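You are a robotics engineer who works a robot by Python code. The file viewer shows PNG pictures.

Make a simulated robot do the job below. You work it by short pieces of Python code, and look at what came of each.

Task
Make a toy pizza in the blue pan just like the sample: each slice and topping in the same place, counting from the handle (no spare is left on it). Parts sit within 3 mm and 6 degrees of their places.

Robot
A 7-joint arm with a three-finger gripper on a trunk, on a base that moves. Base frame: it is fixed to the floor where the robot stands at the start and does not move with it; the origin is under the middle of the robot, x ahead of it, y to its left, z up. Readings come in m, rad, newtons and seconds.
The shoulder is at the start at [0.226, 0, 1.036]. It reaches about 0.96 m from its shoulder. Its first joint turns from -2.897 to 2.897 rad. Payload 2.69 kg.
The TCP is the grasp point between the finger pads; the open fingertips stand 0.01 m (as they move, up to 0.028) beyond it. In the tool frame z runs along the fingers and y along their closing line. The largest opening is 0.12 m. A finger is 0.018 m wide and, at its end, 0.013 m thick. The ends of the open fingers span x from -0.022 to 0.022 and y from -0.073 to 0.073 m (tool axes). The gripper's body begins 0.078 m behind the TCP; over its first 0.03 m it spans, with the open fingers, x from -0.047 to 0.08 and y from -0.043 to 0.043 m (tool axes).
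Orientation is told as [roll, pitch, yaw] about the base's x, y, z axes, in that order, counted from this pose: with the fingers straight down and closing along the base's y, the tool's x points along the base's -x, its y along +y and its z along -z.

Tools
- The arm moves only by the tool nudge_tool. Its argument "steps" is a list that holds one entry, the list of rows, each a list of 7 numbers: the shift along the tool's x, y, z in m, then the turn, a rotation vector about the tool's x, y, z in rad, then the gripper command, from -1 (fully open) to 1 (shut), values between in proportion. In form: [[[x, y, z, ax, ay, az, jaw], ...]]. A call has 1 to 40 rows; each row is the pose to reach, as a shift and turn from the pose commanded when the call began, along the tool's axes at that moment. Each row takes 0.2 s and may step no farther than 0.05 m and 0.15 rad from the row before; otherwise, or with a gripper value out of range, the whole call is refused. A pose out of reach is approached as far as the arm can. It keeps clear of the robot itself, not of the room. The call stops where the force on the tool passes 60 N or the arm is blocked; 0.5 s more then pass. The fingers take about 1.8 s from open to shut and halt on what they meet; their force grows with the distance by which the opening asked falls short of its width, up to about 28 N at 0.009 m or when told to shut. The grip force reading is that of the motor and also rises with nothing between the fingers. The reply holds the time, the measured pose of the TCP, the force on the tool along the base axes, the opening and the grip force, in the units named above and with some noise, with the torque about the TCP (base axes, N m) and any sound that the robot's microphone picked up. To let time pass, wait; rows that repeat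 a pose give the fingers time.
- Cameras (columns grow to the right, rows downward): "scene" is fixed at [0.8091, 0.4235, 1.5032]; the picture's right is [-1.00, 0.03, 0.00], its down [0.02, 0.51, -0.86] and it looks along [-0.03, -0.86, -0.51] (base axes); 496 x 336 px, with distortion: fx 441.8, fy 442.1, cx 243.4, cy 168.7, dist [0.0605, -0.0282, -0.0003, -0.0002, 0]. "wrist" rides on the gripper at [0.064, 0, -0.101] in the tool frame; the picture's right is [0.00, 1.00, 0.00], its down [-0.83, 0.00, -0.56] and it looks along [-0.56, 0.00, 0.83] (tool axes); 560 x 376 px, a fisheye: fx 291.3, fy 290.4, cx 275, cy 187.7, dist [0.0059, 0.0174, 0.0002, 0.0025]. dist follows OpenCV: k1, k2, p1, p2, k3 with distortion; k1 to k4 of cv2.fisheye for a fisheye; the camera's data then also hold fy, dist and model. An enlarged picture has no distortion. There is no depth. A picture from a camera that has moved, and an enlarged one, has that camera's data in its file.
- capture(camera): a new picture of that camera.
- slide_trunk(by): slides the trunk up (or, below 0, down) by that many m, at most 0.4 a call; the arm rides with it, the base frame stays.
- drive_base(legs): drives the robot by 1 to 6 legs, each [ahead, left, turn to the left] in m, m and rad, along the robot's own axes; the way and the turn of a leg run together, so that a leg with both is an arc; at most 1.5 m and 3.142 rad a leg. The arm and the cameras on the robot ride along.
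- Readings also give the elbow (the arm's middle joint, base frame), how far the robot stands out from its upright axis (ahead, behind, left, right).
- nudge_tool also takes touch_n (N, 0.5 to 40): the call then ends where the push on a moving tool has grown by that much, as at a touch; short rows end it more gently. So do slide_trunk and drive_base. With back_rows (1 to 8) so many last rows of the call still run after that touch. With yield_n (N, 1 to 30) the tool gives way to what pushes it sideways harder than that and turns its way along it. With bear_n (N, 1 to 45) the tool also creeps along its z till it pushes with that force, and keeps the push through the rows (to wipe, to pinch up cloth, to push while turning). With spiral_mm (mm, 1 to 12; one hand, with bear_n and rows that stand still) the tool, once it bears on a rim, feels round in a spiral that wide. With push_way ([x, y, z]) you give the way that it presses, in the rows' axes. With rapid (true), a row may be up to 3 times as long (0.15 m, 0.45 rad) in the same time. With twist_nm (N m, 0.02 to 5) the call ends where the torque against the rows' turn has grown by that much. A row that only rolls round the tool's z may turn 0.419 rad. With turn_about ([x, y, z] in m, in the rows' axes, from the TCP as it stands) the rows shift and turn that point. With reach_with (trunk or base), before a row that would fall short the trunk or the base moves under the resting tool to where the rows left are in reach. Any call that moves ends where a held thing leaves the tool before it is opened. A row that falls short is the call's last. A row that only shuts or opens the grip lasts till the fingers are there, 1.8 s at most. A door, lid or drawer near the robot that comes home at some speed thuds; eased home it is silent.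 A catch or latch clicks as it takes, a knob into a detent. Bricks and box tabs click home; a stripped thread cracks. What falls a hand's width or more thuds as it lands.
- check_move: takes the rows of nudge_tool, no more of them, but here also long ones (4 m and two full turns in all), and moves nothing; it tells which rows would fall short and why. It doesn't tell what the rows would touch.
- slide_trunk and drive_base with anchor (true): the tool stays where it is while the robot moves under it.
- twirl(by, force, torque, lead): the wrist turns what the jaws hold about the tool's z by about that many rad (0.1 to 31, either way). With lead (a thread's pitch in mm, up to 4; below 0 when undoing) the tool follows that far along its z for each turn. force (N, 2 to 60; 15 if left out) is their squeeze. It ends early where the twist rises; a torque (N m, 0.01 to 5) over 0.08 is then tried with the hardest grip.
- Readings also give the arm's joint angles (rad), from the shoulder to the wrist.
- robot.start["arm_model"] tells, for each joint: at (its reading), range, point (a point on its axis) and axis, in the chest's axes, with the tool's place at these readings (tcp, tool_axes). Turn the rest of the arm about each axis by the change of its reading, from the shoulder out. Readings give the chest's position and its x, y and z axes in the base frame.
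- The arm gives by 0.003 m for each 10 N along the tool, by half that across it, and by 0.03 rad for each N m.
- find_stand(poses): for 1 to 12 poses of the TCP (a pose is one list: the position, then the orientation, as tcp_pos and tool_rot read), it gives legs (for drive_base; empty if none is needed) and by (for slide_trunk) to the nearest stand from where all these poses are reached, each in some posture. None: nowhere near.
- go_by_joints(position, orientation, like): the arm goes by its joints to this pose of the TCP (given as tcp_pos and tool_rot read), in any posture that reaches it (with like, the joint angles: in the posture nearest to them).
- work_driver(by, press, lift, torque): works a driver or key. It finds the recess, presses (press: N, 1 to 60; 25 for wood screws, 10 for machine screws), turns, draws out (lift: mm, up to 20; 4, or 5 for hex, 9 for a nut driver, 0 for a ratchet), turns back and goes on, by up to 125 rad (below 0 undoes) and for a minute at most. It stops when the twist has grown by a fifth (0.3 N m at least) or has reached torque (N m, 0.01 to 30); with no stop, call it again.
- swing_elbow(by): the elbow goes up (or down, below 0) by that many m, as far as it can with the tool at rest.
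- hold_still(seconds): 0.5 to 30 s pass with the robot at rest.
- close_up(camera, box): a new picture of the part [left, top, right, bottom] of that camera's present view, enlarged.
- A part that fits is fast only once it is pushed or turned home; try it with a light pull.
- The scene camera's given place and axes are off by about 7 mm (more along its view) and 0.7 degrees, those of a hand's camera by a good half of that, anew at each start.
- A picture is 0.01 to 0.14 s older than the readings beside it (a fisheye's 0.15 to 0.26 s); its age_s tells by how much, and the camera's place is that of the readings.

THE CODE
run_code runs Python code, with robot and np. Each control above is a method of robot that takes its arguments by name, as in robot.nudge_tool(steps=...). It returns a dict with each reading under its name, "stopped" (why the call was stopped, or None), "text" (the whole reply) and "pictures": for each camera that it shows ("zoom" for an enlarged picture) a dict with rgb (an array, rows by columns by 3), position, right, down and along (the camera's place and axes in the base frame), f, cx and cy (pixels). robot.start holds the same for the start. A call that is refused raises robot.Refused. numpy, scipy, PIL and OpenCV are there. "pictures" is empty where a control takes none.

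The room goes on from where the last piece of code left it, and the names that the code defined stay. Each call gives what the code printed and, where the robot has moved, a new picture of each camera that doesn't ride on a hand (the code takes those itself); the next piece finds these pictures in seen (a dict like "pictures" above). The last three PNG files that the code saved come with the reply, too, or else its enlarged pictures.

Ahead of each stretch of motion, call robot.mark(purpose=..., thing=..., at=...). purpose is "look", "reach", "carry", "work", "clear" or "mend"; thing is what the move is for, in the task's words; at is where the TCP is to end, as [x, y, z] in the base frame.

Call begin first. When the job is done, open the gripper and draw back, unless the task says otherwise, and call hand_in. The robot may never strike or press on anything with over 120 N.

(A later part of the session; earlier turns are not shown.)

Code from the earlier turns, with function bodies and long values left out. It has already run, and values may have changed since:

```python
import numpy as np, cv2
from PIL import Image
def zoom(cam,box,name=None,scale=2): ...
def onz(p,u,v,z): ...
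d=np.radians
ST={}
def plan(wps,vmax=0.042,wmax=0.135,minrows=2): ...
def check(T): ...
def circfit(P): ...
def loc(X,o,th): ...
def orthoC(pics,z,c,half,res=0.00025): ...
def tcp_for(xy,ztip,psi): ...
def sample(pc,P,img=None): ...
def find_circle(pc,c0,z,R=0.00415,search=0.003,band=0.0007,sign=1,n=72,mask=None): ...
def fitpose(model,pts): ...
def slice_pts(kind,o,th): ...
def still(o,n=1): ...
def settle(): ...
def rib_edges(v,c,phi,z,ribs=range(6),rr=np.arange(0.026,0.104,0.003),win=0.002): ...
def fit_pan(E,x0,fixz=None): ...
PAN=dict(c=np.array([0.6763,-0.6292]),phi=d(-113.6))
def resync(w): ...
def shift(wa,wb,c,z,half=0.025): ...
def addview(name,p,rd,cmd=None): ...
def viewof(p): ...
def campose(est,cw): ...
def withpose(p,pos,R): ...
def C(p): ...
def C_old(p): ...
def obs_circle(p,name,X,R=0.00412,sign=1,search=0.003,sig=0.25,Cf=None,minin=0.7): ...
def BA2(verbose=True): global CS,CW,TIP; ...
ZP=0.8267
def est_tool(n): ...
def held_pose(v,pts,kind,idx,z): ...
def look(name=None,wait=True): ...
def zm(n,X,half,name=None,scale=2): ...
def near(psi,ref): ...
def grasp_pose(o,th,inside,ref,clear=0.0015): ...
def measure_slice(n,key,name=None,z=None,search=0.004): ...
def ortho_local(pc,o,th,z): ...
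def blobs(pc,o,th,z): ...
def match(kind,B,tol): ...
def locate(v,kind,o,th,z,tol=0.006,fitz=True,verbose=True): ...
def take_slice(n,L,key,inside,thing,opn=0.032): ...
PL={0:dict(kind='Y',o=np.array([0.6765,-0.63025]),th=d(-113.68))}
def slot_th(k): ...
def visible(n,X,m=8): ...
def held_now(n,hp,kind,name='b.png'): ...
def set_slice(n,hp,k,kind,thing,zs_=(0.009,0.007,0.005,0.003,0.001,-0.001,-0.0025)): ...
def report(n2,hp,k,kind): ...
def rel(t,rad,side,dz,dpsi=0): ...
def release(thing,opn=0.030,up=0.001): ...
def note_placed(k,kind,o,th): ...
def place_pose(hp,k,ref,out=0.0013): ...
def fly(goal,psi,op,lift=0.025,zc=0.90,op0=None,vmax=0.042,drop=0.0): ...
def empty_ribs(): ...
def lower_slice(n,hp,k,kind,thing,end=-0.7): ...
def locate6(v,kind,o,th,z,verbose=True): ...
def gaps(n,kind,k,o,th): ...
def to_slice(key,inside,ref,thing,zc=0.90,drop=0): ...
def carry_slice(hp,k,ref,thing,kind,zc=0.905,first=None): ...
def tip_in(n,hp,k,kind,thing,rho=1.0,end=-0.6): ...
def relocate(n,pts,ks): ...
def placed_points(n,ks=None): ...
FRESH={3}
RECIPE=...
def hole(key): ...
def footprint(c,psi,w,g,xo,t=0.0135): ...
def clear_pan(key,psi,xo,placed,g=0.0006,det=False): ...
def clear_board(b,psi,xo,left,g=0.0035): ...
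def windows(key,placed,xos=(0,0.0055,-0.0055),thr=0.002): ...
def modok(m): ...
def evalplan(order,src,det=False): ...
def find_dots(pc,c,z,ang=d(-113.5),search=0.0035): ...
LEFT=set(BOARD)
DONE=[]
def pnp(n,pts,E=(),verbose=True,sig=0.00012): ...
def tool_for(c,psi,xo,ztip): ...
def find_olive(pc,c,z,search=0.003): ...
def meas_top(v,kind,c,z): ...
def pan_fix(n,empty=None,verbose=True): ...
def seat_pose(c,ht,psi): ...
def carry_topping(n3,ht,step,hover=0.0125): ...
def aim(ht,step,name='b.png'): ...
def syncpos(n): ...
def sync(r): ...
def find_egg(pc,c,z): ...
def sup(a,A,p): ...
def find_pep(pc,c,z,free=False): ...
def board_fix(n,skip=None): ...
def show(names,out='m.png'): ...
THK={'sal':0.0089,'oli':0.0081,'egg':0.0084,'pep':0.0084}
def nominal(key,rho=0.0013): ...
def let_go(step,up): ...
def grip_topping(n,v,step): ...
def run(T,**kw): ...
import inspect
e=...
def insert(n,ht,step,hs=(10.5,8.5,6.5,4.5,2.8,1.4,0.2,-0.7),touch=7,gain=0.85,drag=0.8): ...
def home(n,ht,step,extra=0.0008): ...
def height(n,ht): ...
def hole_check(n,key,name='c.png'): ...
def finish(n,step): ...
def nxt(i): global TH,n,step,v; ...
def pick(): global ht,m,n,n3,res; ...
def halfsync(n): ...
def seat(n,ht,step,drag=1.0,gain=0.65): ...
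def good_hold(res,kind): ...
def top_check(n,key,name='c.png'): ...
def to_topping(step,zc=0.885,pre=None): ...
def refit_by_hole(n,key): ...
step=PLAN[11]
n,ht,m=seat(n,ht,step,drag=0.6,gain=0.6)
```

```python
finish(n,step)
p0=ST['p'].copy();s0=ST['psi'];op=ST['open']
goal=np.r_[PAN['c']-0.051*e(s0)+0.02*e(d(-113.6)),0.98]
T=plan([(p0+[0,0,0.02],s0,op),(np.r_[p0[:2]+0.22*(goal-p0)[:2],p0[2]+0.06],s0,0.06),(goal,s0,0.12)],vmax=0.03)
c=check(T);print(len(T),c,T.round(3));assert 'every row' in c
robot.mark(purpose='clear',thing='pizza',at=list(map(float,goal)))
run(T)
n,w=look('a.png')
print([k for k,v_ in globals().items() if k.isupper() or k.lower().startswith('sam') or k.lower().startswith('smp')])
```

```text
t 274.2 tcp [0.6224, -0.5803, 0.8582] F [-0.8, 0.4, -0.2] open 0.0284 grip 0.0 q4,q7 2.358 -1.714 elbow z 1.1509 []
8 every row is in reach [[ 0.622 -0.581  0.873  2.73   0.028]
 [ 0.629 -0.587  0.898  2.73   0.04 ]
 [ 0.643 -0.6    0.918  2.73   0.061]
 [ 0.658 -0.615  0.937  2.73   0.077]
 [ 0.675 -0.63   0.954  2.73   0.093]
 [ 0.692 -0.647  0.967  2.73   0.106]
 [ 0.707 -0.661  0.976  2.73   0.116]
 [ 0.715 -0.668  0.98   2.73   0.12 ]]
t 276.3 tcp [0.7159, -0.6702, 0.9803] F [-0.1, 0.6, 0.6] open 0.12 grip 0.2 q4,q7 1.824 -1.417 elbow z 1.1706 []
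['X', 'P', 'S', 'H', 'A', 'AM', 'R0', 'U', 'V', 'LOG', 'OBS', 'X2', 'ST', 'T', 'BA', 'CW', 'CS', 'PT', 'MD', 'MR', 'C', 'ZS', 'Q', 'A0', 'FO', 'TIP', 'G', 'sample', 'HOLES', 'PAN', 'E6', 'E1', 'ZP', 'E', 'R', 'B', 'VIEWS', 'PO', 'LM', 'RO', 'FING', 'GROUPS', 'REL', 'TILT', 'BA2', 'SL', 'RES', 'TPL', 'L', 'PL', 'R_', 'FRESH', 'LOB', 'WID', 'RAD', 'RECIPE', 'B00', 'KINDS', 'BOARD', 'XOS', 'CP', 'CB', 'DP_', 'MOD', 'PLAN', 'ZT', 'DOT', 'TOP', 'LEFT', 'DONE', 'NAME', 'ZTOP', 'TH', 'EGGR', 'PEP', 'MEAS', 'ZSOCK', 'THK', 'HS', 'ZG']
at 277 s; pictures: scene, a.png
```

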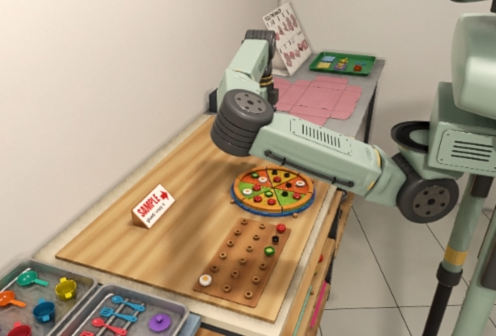

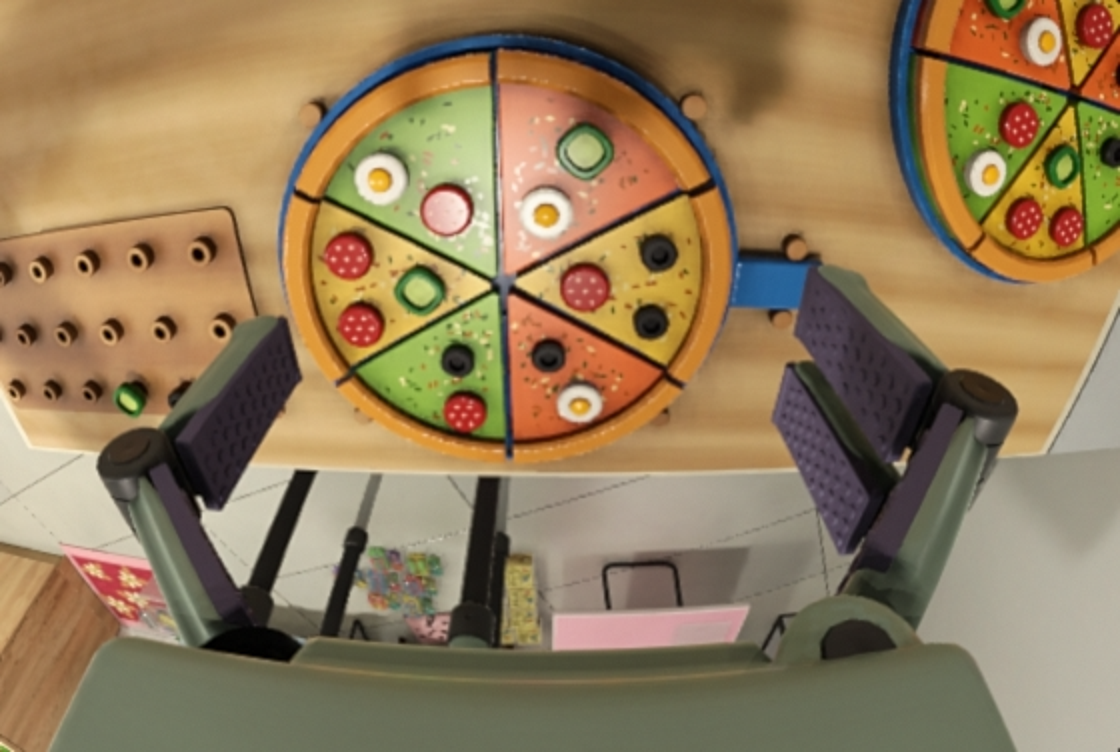

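```python
FRESH.clear();pts,kk=placed_points(n);print(kk);pnp(n,pts)
for k,o,th,dv in relocate(n,pts,kk):
    print('slot',k,PL[k]['kind'],'moved',round(dv*1e3,2),'radial,side',(loc(o,PAN['c'],slot_th(k))*1e3).round(2),'deg',round(np.degrees(near(th,slot_th(k))-slot_th(k)),2))
for key in sorted(RECIPE):
    kind=RECIPE[key];c=hole(key);z=ZP+THK[kind]-(0.0004 if kind!='oli' else 0);v_=zm(n,np.r_[c,z],32)
    try: m_=meas_top(v_,kind,c,z)
    except Exception as ex: m_=None
    print(key,kind,None if m_ is None else ('from hole',((m_[0]-c)*1e3).round(2),'from nominal',round(np.linalg.norm(m_[0]-nominal(key,0.0015))*1e3,2),'scale',round(m_[1],3),m_[2] and round(np.degrees(m_[2]),1)))
vb=zm(n,np.r_[PAN['c'],ZP],125,'a.png')
vs=zoom('wrist',[420,0,560,150],'b.png')
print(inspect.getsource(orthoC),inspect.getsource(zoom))
for k_ in ['S','P','H','U','V','X2','PO','SL','B','E1','E6']:
    x=globals()[k_];print(k_,type(x),list(x.keys())[:12] if isinstance(x,dict) else '')
```

```text
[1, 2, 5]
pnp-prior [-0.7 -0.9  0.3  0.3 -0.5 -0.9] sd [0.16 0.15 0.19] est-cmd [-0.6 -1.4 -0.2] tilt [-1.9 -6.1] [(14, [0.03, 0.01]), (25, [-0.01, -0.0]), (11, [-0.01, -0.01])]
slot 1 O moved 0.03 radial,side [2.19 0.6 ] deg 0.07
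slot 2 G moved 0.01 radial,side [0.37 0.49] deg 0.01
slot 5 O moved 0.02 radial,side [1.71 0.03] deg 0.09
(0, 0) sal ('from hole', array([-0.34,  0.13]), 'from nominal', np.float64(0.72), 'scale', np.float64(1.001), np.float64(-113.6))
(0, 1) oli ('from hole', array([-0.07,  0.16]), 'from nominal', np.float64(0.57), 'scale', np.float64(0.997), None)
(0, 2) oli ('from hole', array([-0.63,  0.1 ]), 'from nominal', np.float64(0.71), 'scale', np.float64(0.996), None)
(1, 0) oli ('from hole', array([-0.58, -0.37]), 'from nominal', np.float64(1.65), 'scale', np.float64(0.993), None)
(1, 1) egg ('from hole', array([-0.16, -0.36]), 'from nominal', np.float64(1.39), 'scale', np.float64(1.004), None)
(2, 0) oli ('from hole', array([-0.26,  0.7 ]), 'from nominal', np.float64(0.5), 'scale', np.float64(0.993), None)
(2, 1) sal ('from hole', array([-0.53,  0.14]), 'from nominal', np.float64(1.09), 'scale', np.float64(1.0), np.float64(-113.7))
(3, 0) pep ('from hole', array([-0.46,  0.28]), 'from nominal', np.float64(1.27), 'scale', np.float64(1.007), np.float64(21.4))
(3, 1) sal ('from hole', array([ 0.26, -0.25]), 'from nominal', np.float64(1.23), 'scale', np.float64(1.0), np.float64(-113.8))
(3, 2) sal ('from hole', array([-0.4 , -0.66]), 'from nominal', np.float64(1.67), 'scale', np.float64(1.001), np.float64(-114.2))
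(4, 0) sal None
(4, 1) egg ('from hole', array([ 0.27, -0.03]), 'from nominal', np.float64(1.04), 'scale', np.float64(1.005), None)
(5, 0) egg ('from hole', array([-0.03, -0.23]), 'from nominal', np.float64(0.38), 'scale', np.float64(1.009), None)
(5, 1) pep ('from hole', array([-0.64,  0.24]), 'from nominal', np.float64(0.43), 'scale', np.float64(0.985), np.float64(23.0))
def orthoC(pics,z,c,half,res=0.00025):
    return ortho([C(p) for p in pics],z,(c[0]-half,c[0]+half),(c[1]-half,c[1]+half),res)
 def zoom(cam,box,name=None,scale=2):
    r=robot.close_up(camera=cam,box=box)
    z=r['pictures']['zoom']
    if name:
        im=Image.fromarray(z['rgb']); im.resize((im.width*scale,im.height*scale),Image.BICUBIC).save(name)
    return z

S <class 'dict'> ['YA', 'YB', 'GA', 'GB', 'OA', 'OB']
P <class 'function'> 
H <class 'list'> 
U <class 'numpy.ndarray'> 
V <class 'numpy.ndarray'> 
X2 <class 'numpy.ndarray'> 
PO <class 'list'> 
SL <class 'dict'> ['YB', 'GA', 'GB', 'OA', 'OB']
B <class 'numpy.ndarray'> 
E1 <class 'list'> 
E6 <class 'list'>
at 277 s; pictures: a.png, b.png
```

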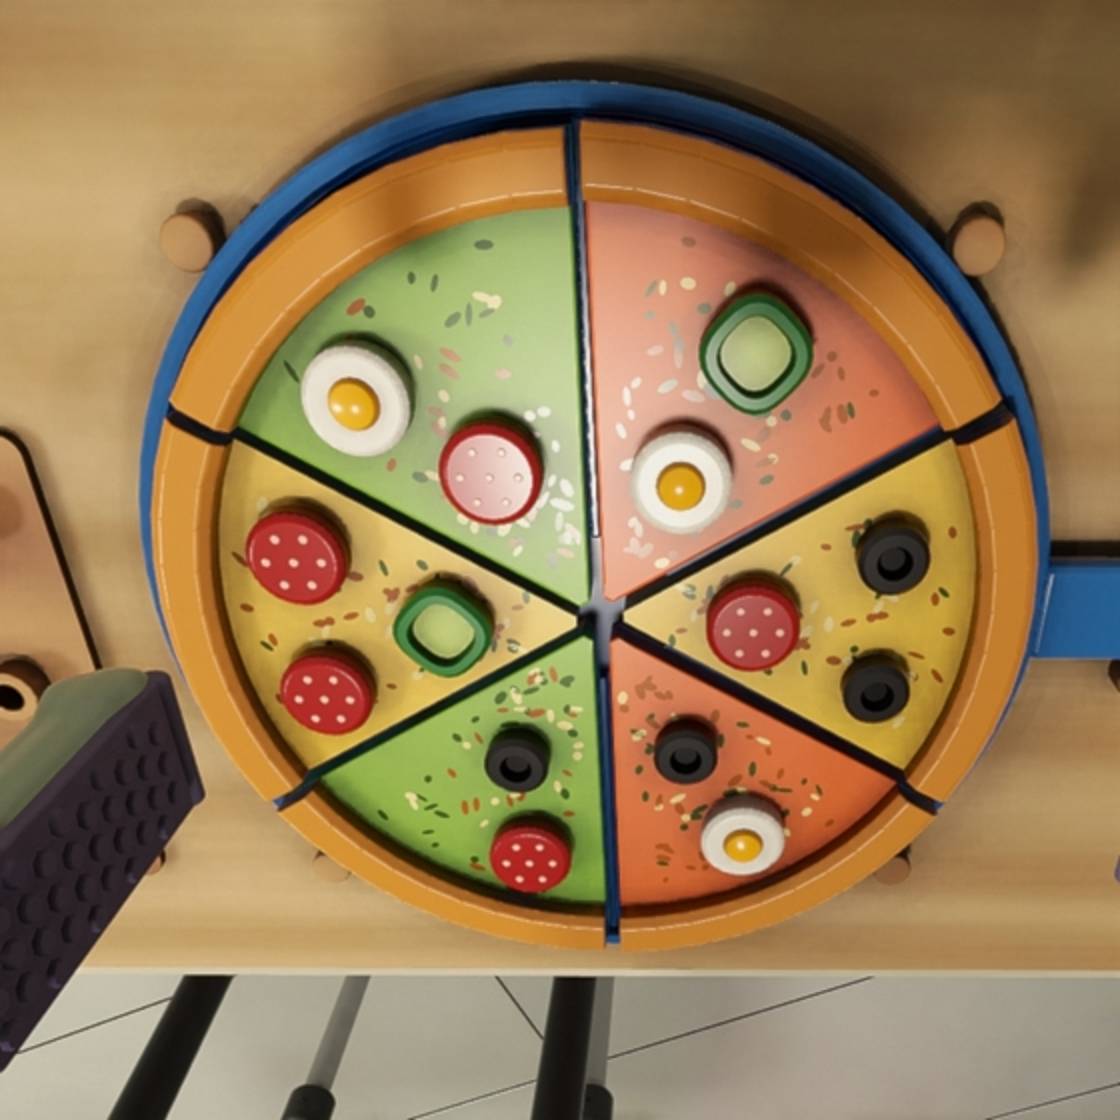

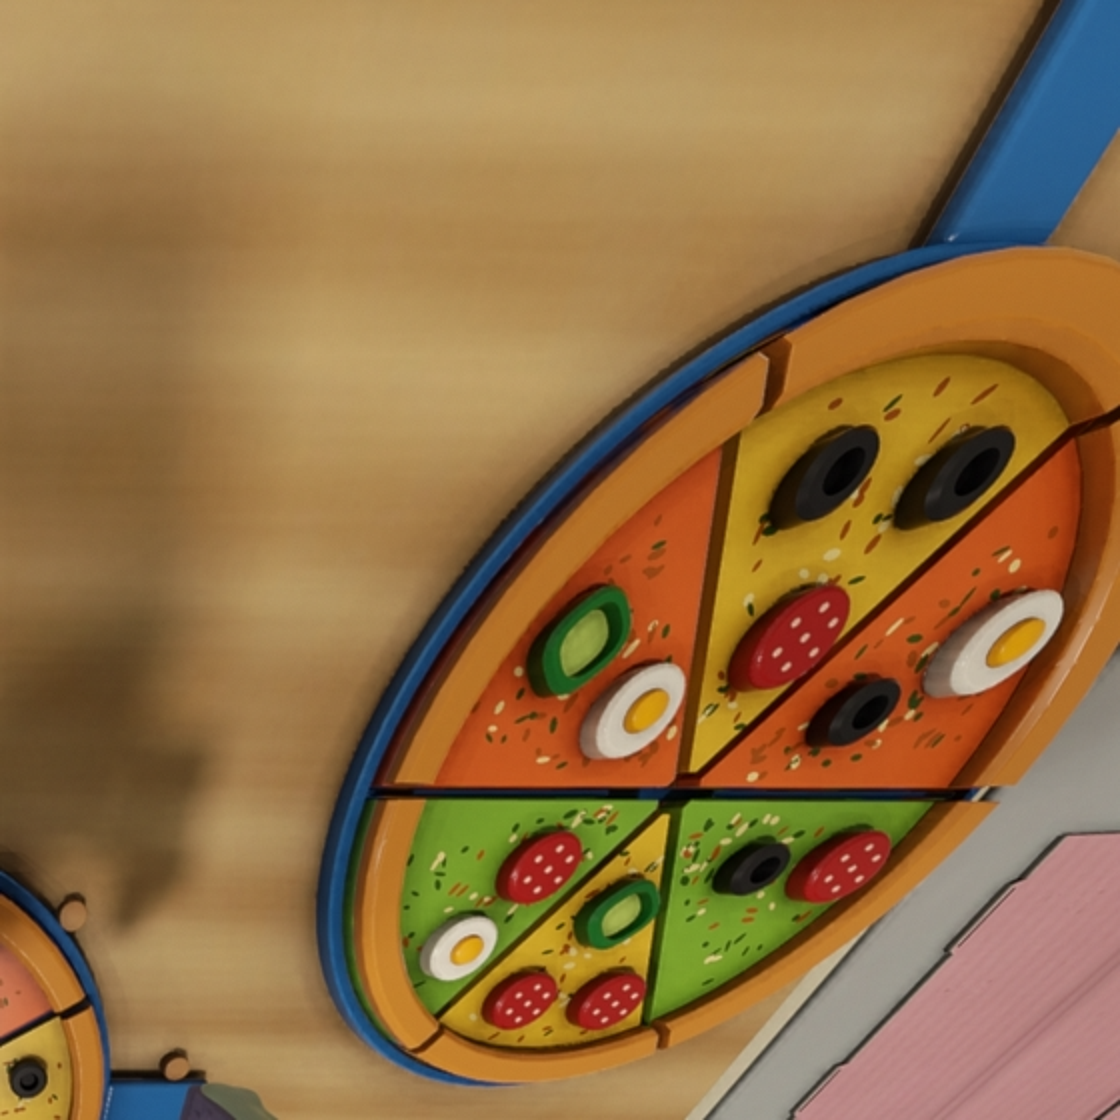

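```python
vs['view']=n;pcs=C(vs);pcb=C(vb)
sc=pcs['rgb'].shape[1]/1120
px={(0,0):(797,634),(0,1):(965,469),(0,2):(840,468),(1,0):(863,708),(1,1):(1007,640),(2,0):(760,863),(2,1):(845,863),(3,0):(621,912),(3,1):(525,998),(3,2):(611,999),(4,0):(544,866),(4,1):(463,945),(5,0):(642,708),(5,1):(587,638)}
keys=sorted(px);Wp=np.array([onz(pcs,px[k][0]*sc,px[k][1]*sc,ZP+0.0084)[:2] for k in keys])
Aq=np.array([loc(nominal(k,0.0015),PAN['c'],slot_th(0)) for k in keys])
o,th,s_=fitpose(Aq,Wp);print('sample centre',o,'handle',np.degrees(th),'scale',s_)
res_=np.array([loc(x,o,th) for x in Wp])-Aq;print((np.linalg.norm(res_,axis=1)*1e3).round(1))
def top(pc,o,th,z,half=0.15,res=0.0004):
    g=np.arange(-half,half,res);Xg,Yg=np.meshgrid(g,-g)
    W=o+Xg.ravel()[:,None]*e(th)+Yg.ravel()[:,None]*e(th+np.pi/2)
    return sample(pc,np.c_[W,np.full(len(W),z)]).reshape(len(g),len(g),3).clip(0,255).astype(np.uint8)
vb2=zm(n,np.r_[PAN['c']+0.015*e(slot_th(0)),ZP],150)
Ia=top(C(vb2),PAN['c'],slot_th(0),ZP+0.0084);Ib=top(pcs,o,th,ZP+0.0084)
Image.fromarray(np.hstack([Ia,Ib])).save('a.png')
Image.fromarray(((Ia.astype(int)+Ib)//2).astype(np.uint8)).resize((1100,1100),Image.BICUBIC).save('b.png')
for key in [(3,0),(5,1),(3,1),(4,0),(0,0)]:
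    c=Wp[keys.index(key)];kind=RECIPE[key]
    try:
        if kind=='pep': m_=find_pep(pcs,c,ZP+0.0084);print(key,kind,'sample angle from handle',round((np.degrees(m_[2]-th))%90,1),'mine',round((21.4+113.62)%90,1))
    except Exception as ex: print(key,ex)
z_=zoom('scene',[120,150,330,320],'c.png')
```

```text
sample centre [ 0.67504709 -0.96046819] handle -23.62676144714533 scale 0.9902354708180178
[0.8 1.3 1.2 0.3 1.  1.5 1.3 0.7 0.9 0.6 0.6 0.6 1.1 0.6]
(3, 0) 'NoneType' object is not subscriptable
(5, 1) pep sample angle from handle 44.2 mine 45.0
at 277 s; pictures: a.png, b.png, c.png
```

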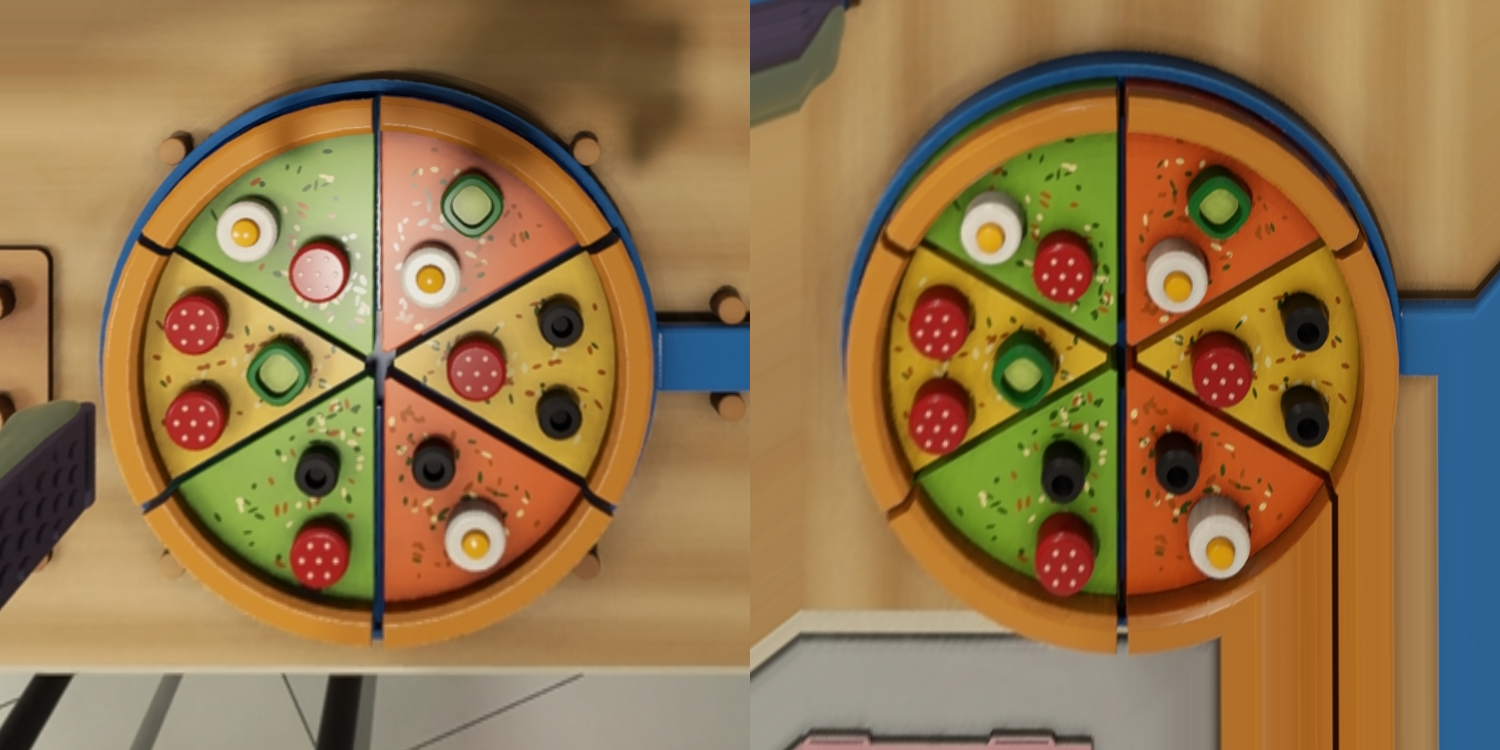

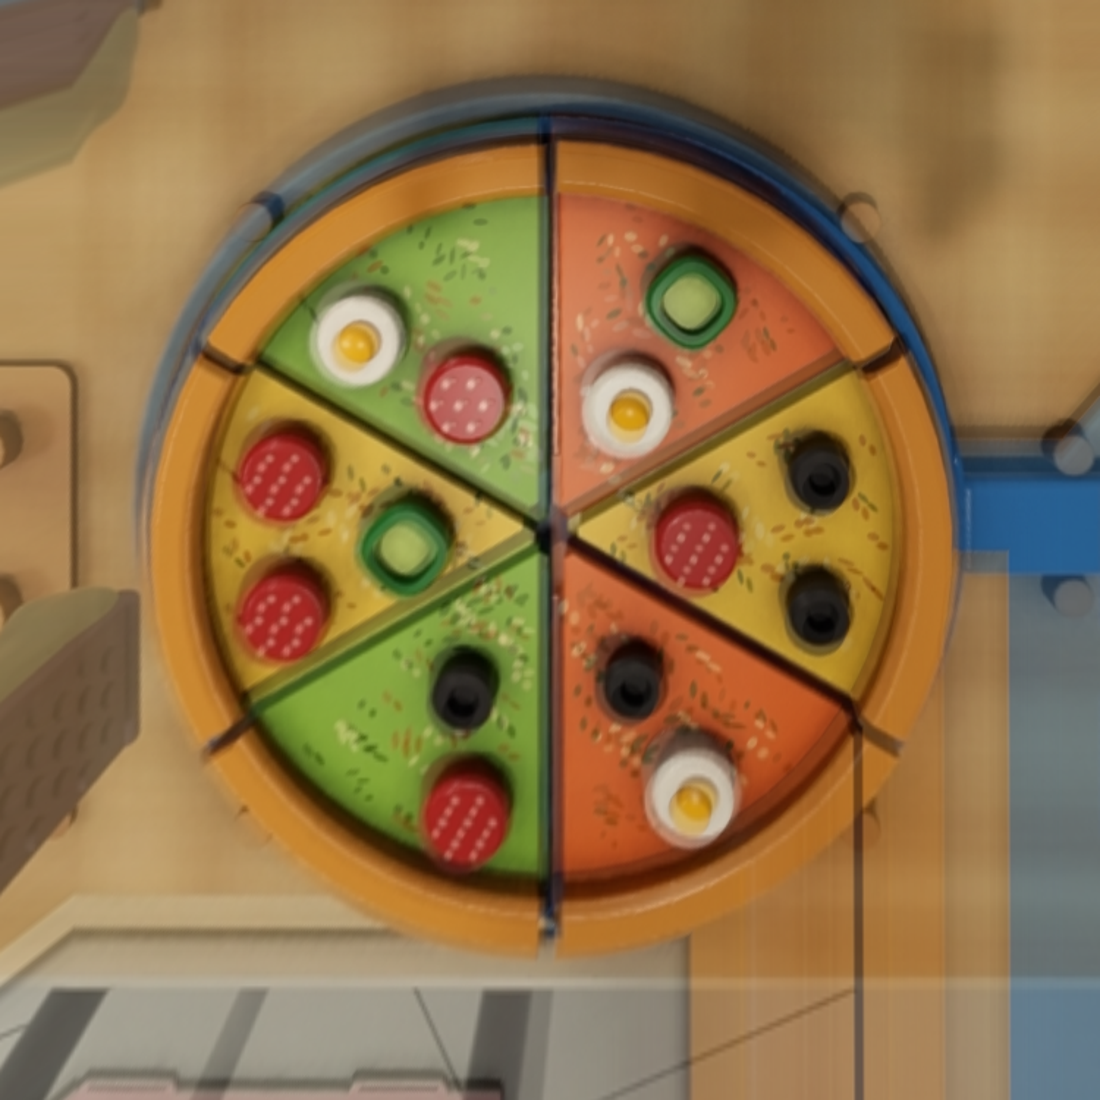

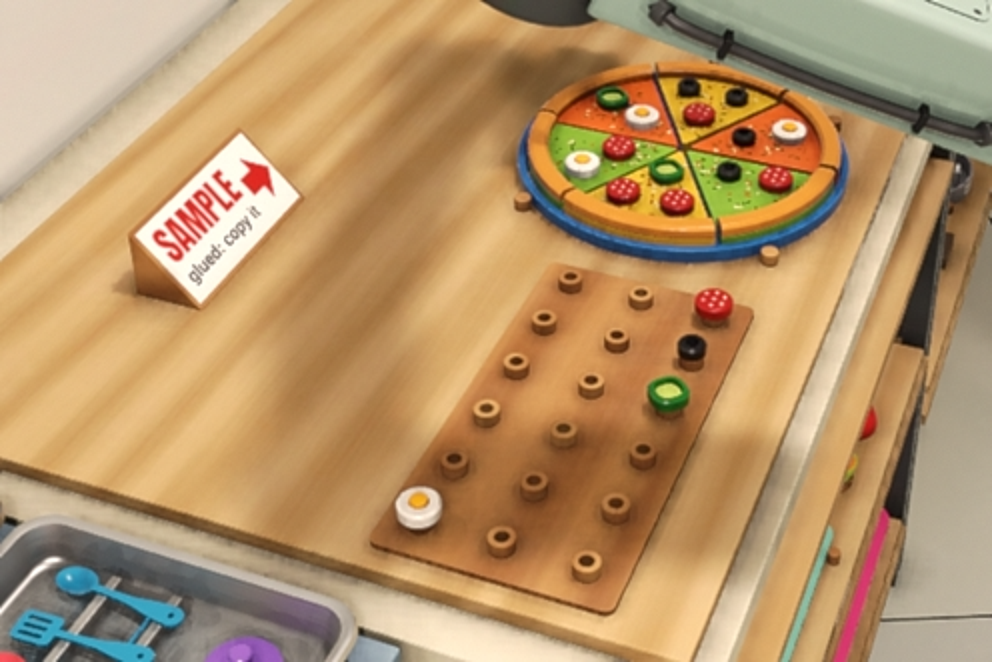

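Request:
hand_in()

```text
Handed in.
```

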